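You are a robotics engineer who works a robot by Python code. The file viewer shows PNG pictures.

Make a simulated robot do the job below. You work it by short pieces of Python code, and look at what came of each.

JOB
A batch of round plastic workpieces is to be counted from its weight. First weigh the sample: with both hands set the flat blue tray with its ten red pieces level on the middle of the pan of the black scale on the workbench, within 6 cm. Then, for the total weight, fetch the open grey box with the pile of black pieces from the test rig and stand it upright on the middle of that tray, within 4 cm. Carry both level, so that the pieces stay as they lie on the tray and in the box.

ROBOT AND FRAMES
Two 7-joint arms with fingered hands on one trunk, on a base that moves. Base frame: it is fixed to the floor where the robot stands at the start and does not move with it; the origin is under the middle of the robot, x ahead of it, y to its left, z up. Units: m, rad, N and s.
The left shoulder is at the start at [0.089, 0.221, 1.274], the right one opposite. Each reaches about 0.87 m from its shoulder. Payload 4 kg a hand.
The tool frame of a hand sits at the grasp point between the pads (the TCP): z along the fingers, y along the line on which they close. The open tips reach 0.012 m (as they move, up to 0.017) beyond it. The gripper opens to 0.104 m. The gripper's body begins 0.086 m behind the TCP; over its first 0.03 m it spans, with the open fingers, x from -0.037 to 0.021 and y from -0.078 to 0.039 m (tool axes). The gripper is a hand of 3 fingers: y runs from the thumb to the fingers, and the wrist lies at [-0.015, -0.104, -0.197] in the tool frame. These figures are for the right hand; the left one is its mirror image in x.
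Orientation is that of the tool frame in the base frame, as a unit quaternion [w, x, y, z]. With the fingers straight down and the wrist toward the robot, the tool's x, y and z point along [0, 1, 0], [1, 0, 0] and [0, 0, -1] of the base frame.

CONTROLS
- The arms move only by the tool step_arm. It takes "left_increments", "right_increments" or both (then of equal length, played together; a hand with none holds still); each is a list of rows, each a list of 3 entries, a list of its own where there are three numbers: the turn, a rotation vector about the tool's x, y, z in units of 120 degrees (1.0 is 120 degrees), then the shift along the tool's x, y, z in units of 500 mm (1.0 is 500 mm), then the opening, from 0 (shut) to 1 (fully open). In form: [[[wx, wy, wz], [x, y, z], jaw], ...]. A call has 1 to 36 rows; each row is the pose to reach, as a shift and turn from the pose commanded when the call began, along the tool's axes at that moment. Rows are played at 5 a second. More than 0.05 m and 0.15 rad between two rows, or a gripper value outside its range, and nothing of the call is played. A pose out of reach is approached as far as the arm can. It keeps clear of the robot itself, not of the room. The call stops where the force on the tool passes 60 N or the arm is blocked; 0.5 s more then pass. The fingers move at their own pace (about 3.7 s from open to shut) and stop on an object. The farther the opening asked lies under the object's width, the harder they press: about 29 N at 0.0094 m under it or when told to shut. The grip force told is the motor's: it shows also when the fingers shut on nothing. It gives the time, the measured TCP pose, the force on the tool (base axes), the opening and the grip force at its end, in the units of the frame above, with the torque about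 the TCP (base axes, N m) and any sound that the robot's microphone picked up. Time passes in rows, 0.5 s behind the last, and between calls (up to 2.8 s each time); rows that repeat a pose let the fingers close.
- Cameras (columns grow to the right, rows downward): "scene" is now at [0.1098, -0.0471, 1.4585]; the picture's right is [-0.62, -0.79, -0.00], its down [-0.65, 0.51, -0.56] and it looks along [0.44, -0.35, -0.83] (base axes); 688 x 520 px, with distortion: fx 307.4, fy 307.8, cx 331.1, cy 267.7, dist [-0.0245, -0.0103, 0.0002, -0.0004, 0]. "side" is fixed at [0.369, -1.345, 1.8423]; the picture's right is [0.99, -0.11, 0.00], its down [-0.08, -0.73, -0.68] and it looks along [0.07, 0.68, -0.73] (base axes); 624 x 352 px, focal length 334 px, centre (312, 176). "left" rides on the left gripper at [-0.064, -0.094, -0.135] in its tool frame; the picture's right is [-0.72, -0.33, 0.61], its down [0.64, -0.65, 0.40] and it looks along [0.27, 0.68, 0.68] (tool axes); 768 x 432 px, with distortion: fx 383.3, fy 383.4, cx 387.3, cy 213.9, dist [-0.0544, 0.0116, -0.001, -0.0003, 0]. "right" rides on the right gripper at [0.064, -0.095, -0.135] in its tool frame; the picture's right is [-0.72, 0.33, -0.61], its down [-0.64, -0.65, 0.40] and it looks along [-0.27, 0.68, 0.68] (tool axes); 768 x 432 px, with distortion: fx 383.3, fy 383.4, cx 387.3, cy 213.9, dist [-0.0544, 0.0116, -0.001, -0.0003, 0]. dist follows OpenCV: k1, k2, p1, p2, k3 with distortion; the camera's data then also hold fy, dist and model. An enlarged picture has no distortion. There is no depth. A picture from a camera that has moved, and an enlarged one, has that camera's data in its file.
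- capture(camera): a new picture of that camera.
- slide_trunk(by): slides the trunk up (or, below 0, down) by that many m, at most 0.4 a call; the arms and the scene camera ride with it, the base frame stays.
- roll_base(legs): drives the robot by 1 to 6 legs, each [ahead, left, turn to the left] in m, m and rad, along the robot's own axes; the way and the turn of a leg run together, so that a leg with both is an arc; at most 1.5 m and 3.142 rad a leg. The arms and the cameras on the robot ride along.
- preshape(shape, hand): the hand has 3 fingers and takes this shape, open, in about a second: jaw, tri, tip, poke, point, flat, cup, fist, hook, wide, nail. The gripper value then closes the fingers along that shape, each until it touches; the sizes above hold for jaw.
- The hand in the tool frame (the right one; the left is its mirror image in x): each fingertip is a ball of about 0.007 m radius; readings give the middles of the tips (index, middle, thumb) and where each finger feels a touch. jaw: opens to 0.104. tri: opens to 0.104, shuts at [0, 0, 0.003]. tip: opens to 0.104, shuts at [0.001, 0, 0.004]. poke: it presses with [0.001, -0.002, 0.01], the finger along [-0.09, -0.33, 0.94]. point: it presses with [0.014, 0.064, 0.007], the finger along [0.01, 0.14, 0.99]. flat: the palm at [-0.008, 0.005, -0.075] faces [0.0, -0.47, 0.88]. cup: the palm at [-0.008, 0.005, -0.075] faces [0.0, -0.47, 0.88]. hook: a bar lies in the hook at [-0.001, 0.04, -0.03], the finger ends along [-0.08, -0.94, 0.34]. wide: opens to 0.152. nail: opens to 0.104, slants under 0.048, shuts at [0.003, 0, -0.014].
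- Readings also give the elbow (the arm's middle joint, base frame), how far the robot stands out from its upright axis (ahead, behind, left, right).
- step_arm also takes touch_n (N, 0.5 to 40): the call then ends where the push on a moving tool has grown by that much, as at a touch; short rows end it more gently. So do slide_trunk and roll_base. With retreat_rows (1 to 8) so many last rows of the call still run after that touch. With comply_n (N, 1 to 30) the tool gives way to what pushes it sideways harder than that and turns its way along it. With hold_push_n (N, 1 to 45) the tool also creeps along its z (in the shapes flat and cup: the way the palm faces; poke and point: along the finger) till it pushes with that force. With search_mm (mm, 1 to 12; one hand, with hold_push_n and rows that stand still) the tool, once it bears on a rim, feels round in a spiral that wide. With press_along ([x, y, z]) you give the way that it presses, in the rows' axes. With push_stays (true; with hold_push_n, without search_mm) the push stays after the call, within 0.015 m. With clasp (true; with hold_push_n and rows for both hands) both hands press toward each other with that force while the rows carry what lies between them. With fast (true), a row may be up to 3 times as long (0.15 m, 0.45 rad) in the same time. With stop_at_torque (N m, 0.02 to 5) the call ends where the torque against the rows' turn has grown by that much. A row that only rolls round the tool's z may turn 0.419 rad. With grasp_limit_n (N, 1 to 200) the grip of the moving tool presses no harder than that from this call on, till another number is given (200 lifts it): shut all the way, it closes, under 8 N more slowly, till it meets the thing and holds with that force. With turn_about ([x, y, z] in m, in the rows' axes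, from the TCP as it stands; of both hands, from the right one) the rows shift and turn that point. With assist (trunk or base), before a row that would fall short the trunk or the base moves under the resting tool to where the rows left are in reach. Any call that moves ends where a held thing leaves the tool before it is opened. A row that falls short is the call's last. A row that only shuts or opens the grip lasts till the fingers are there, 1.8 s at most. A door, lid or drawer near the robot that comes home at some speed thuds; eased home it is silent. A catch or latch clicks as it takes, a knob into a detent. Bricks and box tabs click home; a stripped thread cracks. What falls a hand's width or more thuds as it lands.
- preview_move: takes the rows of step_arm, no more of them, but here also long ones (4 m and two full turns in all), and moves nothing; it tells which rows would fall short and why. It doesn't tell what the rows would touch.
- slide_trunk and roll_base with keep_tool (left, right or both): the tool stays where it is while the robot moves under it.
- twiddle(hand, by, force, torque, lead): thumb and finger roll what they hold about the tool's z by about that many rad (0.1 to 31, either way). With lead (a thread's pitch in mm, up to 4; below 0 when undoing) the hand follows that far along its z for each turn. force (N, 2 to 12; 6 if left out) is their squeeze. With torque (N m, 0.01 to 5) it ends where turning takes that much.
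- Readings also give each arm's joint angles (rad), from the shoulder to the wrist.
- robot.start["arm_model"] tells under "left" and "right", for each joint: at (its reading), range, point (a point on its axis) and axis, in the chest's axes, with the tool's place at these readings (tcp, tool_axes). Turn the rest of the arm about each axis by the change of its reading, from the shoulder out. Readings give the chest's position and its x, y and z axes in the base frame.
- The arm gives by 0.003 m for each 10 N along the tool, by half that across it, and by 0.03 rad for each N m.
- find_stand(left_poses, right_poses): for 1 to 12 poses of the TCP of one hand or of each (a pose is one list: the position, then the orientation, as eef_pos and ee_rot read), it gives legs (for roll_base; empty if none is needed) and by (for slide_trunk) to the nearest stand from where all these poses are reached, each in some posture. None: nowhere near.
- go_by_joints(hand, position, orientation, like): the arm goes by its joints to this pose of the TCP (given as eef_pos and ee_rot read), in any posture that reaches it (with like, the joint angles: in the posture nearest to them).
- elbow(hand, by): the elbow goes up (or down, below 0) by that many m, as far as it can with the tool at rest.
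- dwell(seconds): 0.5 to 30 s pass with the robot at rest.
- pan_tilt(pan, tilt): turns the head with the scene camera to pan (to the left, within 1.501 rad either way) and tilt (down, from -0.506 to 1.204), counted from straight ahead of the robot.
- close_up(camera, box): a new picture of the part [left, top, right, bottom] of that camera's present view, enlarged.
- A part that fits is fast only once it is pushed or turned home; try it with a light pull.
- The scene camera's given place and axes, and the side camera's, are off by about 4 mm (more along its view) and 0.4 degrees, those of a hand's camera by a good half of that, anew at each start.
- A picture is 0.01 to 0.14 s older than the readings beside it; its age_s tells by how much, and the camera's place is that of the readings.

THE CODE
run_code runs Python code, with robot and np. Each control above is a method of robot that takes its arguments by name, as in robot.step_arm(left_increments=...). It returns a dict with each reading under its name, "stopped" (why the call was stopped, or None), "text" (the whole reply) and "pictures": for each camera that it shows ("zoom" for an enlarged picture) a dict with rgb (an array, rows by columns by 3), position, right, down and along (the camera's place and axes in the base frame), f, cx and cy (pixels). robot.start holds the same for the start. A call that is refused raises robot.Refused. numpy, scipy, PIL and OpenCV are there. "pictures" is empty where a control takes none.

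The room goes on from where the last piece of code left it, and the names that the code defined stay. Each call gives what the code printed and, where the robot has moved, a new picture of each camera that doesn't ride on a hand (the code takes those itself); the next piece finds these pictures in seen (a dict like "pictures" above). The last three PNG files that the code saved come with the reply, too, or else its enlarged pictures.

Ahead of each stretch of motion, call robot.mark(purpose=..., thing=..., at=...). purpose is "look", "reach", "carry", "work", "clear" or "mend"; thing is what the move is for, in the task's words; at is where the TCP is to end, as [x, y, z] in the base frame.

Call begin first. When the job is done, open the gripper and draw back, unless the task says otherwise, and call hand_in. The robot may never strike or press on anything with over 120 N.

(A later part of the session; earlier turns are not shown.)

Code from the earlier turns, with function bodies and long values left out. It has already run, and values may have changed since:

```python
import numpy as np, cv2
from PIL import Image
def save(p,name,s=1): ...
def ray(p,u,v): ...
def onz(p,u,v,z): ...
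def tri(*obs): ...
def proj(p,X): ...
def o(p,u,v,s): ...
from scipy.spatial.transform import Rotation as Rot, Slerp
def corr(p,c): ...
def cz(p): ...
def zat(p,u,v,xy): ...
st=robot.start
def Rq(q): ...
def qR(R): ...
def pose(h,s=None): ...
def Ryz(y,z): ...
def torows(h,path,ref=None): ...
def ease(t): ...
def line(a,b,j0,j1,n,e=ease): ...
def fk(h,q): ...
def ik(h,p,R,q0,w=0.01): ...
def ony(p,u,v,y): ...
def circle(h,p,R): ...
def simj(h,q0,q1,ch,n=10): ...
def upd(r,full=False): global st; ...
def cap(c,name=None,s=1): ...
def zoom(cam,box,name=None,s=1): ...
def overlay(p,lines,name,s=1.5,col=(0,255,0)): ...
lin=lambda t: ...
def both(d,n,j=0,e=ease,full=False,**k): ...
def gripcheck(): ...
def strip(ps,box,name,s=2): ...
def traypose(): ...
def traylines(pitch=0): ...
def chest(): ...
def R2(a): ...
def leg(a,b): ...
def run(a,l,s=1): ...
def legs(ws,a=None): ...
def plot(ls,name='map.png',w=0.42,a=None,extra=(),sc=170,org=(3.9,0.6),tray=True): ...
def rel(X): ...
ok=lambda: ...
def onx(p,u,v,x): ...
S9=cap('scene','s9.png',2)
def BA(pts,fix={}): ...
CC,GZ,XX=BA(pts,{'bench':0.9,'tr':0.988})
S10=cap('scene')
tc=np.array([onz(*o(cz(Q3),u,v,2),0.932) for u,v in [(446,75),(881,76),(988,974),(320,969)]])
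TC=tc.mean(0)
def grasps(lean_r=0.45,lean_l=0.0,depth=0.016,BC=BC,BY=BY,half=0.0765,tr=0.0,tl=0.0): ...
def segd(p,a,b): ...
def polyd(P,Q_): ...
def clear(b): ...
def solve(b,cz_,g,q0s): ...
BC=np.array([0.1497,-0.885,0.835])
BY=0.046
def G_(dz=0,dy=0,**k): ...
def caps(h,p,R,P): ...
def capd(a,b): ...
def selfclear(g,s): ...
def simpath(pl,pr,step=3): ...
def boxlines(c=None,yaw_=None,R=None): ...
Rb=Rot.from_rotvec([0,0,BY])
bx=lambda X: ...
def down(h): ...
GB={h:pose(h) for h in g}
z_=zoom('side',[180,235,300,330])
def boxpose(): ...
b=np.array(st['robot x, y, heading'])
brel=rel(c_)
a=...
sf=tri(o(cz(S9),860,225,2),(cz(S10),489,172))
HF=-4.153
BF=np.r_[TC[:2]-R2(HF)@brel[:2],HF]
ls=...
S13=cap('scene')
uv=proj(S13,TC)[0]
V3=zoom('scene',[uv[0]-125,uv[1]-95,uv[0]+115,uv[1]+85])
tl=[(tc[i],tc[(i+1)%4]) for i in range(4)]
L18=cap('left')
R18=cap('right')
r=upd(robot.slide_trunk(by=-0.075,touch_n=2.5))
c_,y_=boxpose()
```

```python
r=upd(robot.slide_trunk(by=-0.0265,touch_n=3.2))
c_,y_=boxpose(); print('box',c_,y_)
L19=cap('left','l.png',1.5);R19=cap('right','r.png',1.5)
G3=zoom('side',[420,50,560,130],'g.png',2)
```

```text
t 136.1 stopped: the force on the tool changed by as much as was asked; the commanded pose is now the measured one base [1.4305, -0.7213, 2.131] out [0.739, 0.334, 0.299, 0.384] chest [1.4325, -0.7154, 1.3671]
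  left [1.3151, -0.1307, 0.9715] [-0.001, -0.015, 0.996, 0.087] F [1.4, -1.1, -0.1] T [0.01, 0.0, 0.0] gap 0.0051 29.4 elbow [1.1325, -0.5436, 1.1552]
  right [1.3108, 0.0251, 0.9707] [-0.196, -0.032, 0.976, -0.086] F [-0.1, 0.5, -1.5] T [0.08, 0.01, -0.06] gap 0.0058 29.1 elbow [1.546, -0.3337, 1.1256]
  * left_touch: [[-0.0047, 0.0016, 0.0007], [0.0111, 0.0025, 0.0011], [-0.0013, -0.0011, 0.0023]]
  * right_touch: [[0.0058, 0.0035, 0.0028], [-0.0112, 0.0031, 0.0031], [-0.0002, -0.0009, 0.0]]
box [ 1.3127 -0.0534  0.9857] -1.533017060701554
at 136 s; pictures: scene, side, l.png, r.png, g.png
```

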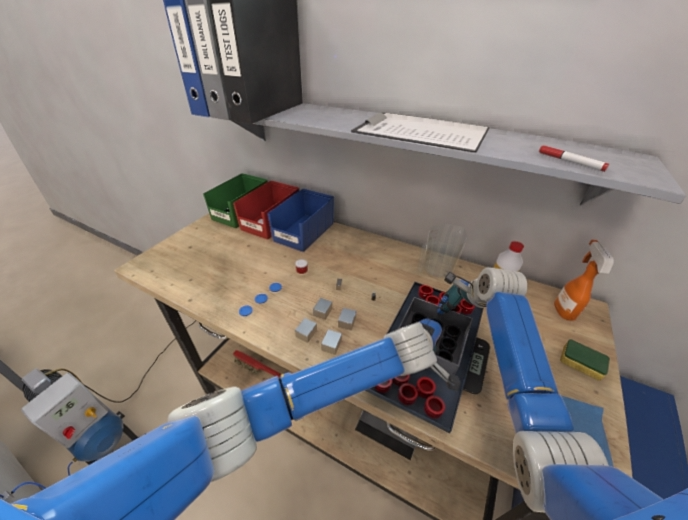

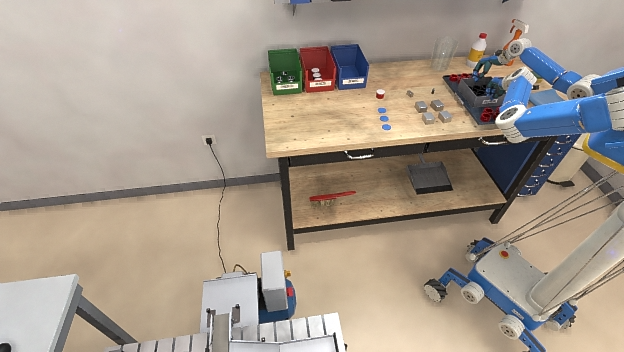

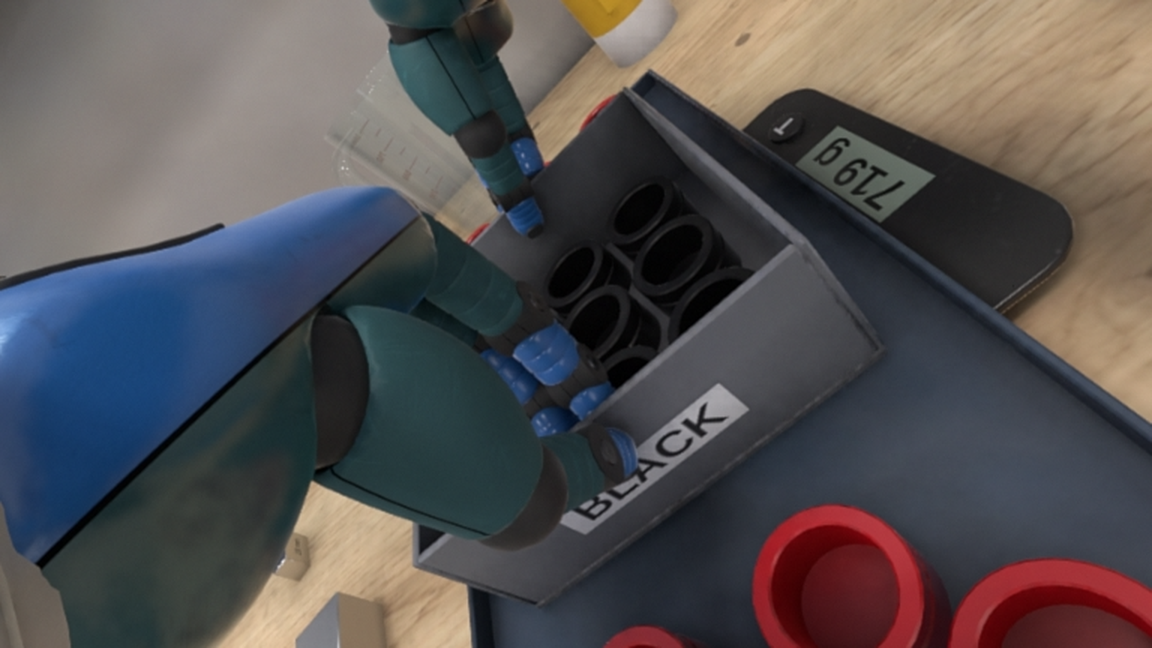

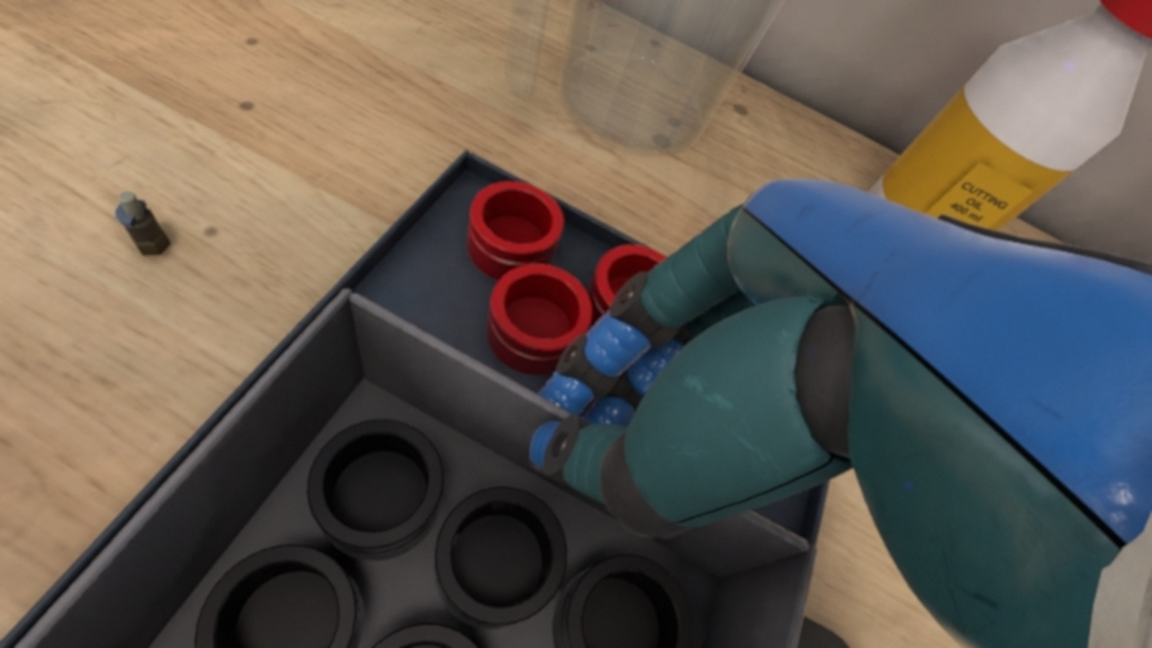

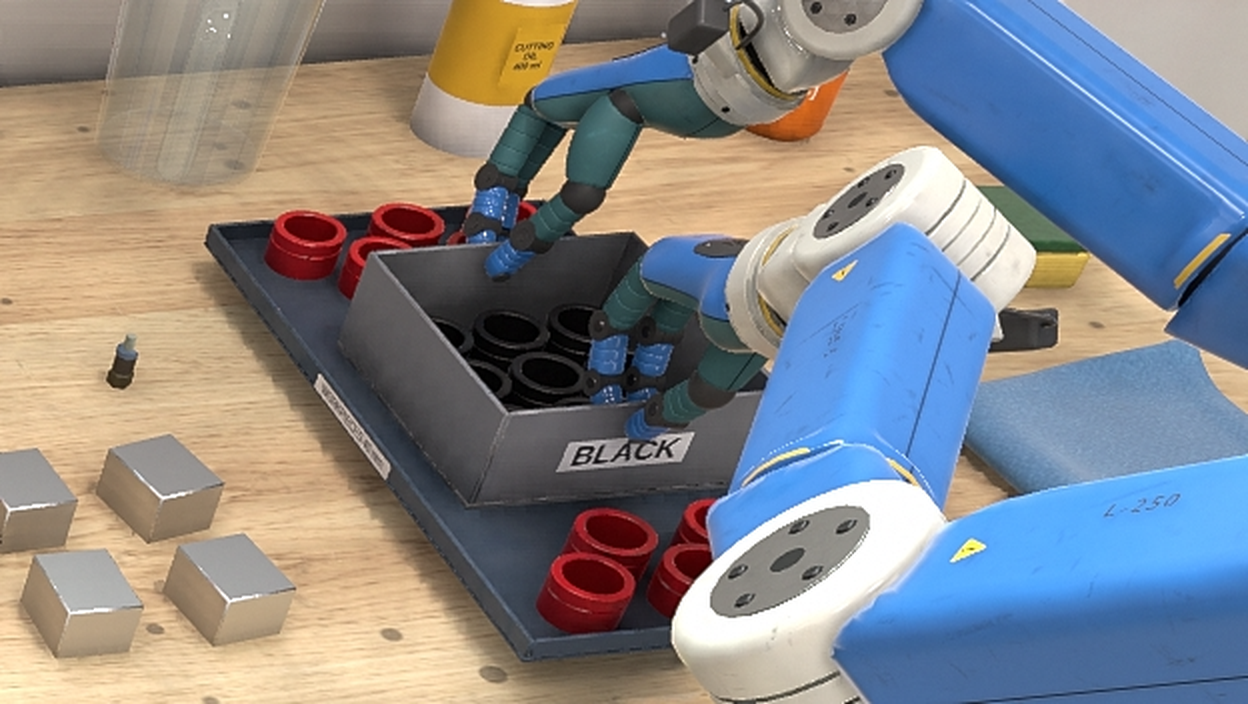

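```python
paths={}
for h,d in (('left',np.array([-0.09,-0.13,0])),('right',np.array([0.10,-0.10,0]))):
    p,R=pose(h); path=[(p,R,j) for j in (0.06,0.11,0.16,0.2)]
    n=17
    for i in range(1,n+1):
        up=0.11*ease(min(1,i/12)); s=ease(np.clip((i-5)/(n-5),0,1)); path.append((p+[0,0,up]+d*s,R,min(1,0.2+0.8*max(0,i-2)/(n-2))))
    paths[h]=path
pv=robot.preview_move(left_increments=torows('left',paths['left']),right_increments=torows('right',paths['right']))['text']; print(pv)
simpath(paths['left'],paths['right'])
if 'every row is in reach' in pv:
    robot.mark(purpose='clear',thing='open grey box',at=paths['left'][-1][0].tolist())
    r=upd(robot.step_arm(left_increments=torows('left',paths['left']),right_increments=torows('right',paths['right'])))
    S14=cap('scene'); uv=proj(S14,TC)[0]
    V4=zoom('scene',[uv[0]-115,uv[1]-80,uv[0]+105,uv[1]+90],'v.png',2)
    G4=zoom('side',[420,50,560,130],'g.png',2)
    R20=cap('right');L20=cap('left'); Image.fromarray(np.vstack([L20['rgb'],R20['rgb']]).astype('uint8')).resize((1152,1296),Image.LANCZOS).save('r.png')
```

```text
every row is in reach
left fingertips at the last pose, as now bent (base frame): [[1.23, -0.256, 1.08], [1.214, -0.256, 1.08], [1.227, -0.268, 1.079]]
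right fingertips at the last pose, as now bent (base frame): [[1.404, -0.069, 1.079], [1.42, -0.068, 1.073], [1.411, -0.081, 1.08]]
2 [ 0.83 -0.04 -1.02  1.2   0.13 -0.98  0.81] [ 1.13 -0.54  1.16] [ 0.55  0.29  0.18  1.19  0.35 -1.17  0.5 ] [ 1.54 -0.33  1.13] 0.0 (0.05, 'cam', 'fore')
5 [ 0.84 -0.04 -1.01  1.22  0.14 -1.    0.8 ] [ 1.13 -0.54  1.16] [ 0.55  0.3   0.18  1.2   0.35 -1.19  0.51] [ 1.54 -0.33  1.13] 0.0 (0.049, 'cam', 'fore')
8 [ 0.87 -0.02 -0.99  1.29  0.17 -1.08  0.79] [ 1.13 -0.53  1.17] [ 0.57  0.31  0.18  1.27  0.35 -1.28  0.53] [ 1.54 -0.33  1.13] 0.0001 (0.046, 'cam', 'fore')
11 [ 0.87  0.05 -0.95  1.48  0.22 -1.21  0.77] [ 1.1  -0.54  1.17] [ 0.54  0.34  0.2   1.44  0.36 -1.42  0.56] [ 1.56 -0.33  1.13] 0.0001 (0.067, 'palm', 'cam')
14 [ 0.81  0.19 -0.92  1.74  0.26 -1.33  0.75] [ 1.06 -0.57  1.16] [ 0.44  0.35  0.24  1.67  0.4  -1.56  0.58] [ 1.58 -0.35  1.11] 0.0001 (0.104, 'palm', 'cam')
17 [ 0.72  0.33 -0.9   1.94  0.28 -1.37  0.74] [ 1.03 -0.61  1.15] [ 0.32  0.36  0.28  1.85  0.44 -1.63  0.58] [ 1.61 -0.37  1.1 ] 0.0001 (0.158, 'palm', 'cam')
20 [ 0.68  0.38 -0.89  2.01  0.29 -1.38  0.74] [ 1.02 -0.63  1.15] [ 0.27  0.36  0.3   1.91  0.46 -1.65  0.57] [ 1.62 -0.38  1.09] 0.0 (0.182, 'palm', 'cam')
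t 141.4 stopped: None base [1.4305, -0.7212, 2.131] out [0.625, 0.334, 0.369, 0.415] chest [1.4308, -0.7186, 1.3674]
  left [1.225, -0.2618, 1.0806] [0.0, -0.016, 0.996, 0.086] F [0.2, -0.7, -0.2] T [0.0, 0.0, 0.02] gap 0.1036 0.0 elbow [1.0179, -0.6305, 1.1441]
  right [1.412, -0.0757, 1.0807] [-0.197, -0.033, 0.976, -0.087] F [0.1, 0.6, 0.8] T [0.01, 0.02, 0.0] gap 0.1 0.0 elbow [1.6207, -0.3869, 1.0923]
at 141 s; pictures: scene, side, v.png, g.png, r.png
```

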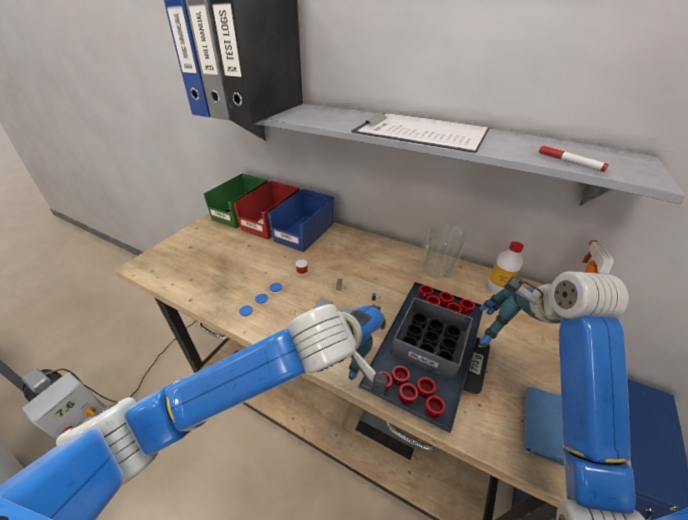

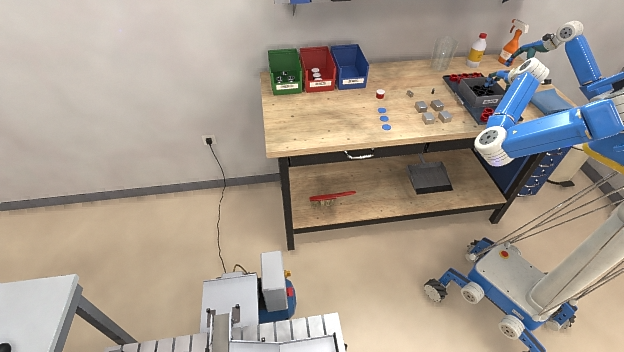

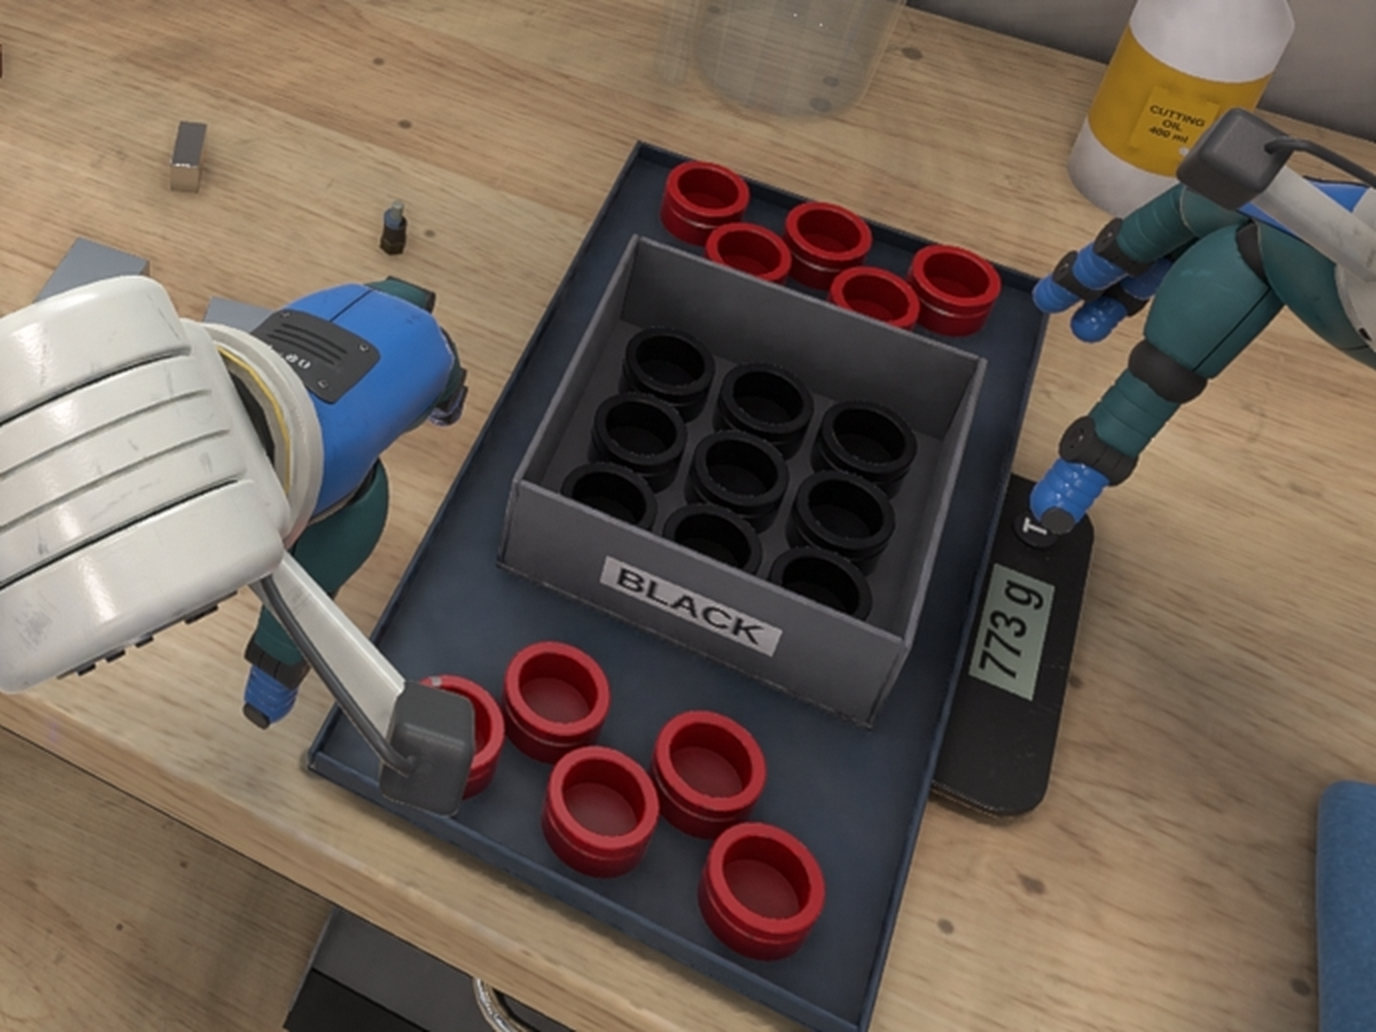

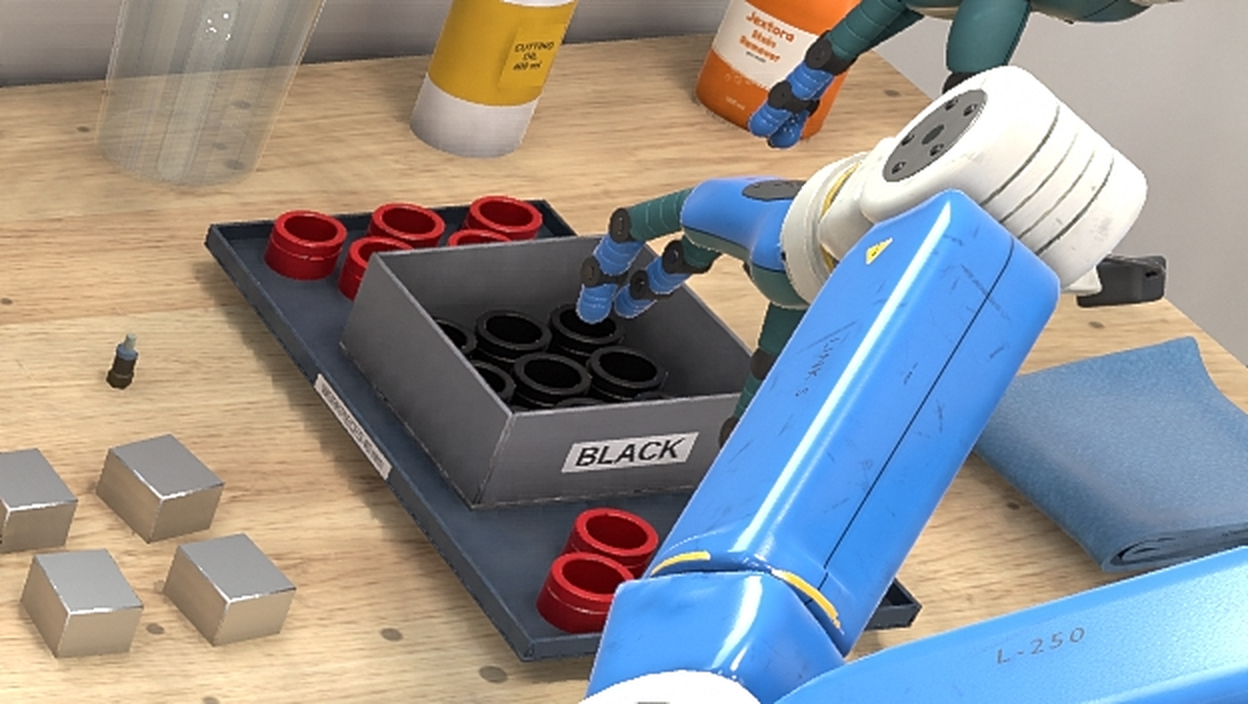

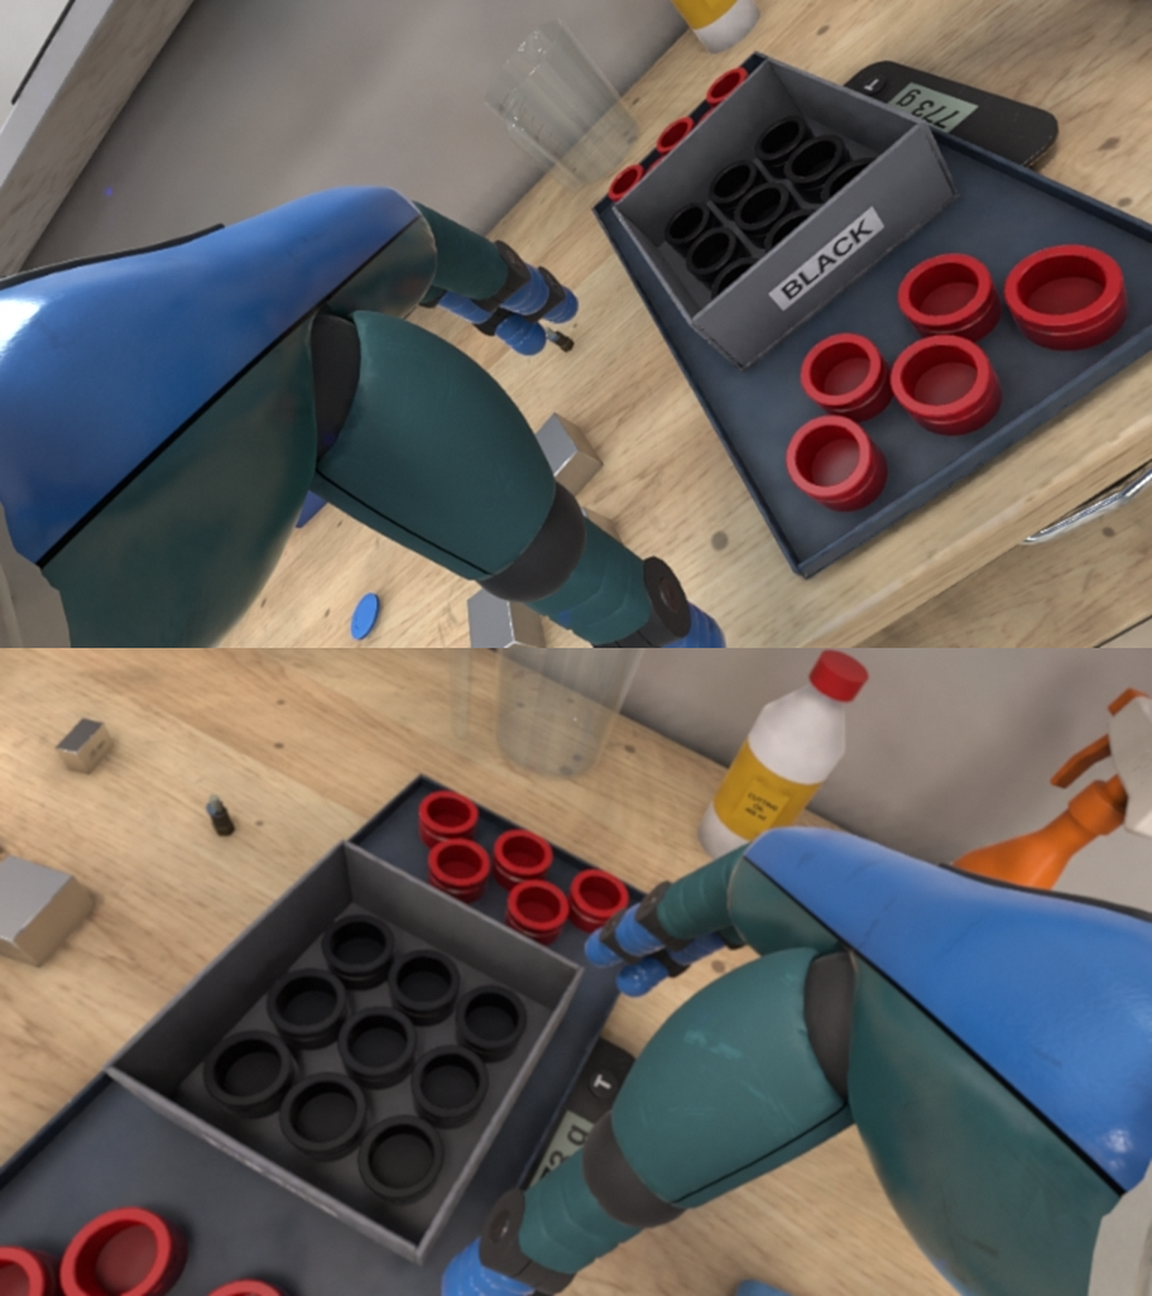

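```python
v=cz(V4)
bc=np.array([onz(*o(v,a,b_,2),0.982) for a,b_ in [(635,235),(987,358),(909,646),(513,480)]]); print('box',bc.mean(0),np.linalg.norm(bc-np.roll(bc,1,0),axis=1))
t2=np.array([onz(*o(v,a,b_,2),0.932) for a,b_ in [(638,141),(1055,280),(862,1040),(305,755)]]); print('tray',t2.mean(0),np.linalg.norm(t2-np.roll(t2,1,0),axis=1))
dc=np.array([onz(*o(v,a,b_,2),0.9193) for a,b_ in [(995,564),(1055,585),(1033,702),(971,678)]]).mean(0); d0=np.mean([XX[k] for k in ('d1','d2','d3','d4')],0); print('display shift',dc-d0)
pan=np.array([1.347,-0.0564])+(dc-d0)[:2]
print('tray-pan',np.linalg.norm(t2.mean(0)[:2]-pan),'box-tray',np.linalg.norm((bc.mean(0)-t2.mean(0))[:2]))
```

```text
box [ 1.3144 -0.0525  0.982 ] [0.1584 0.1551 0.1599 0.1553]
tray [ 1.3116 -0.0542  0.932 ] [0.4007 0.2079 0.4037 0.2098]
display shift [0.0011 0.0007 0.    ]
tray-pan 0.03655955807012601 box-tray 0.0033328000141146156
at 141 s; pictures: none, as the robot has not moved
```

Request:
hand_in()

```text
Handed in.
```

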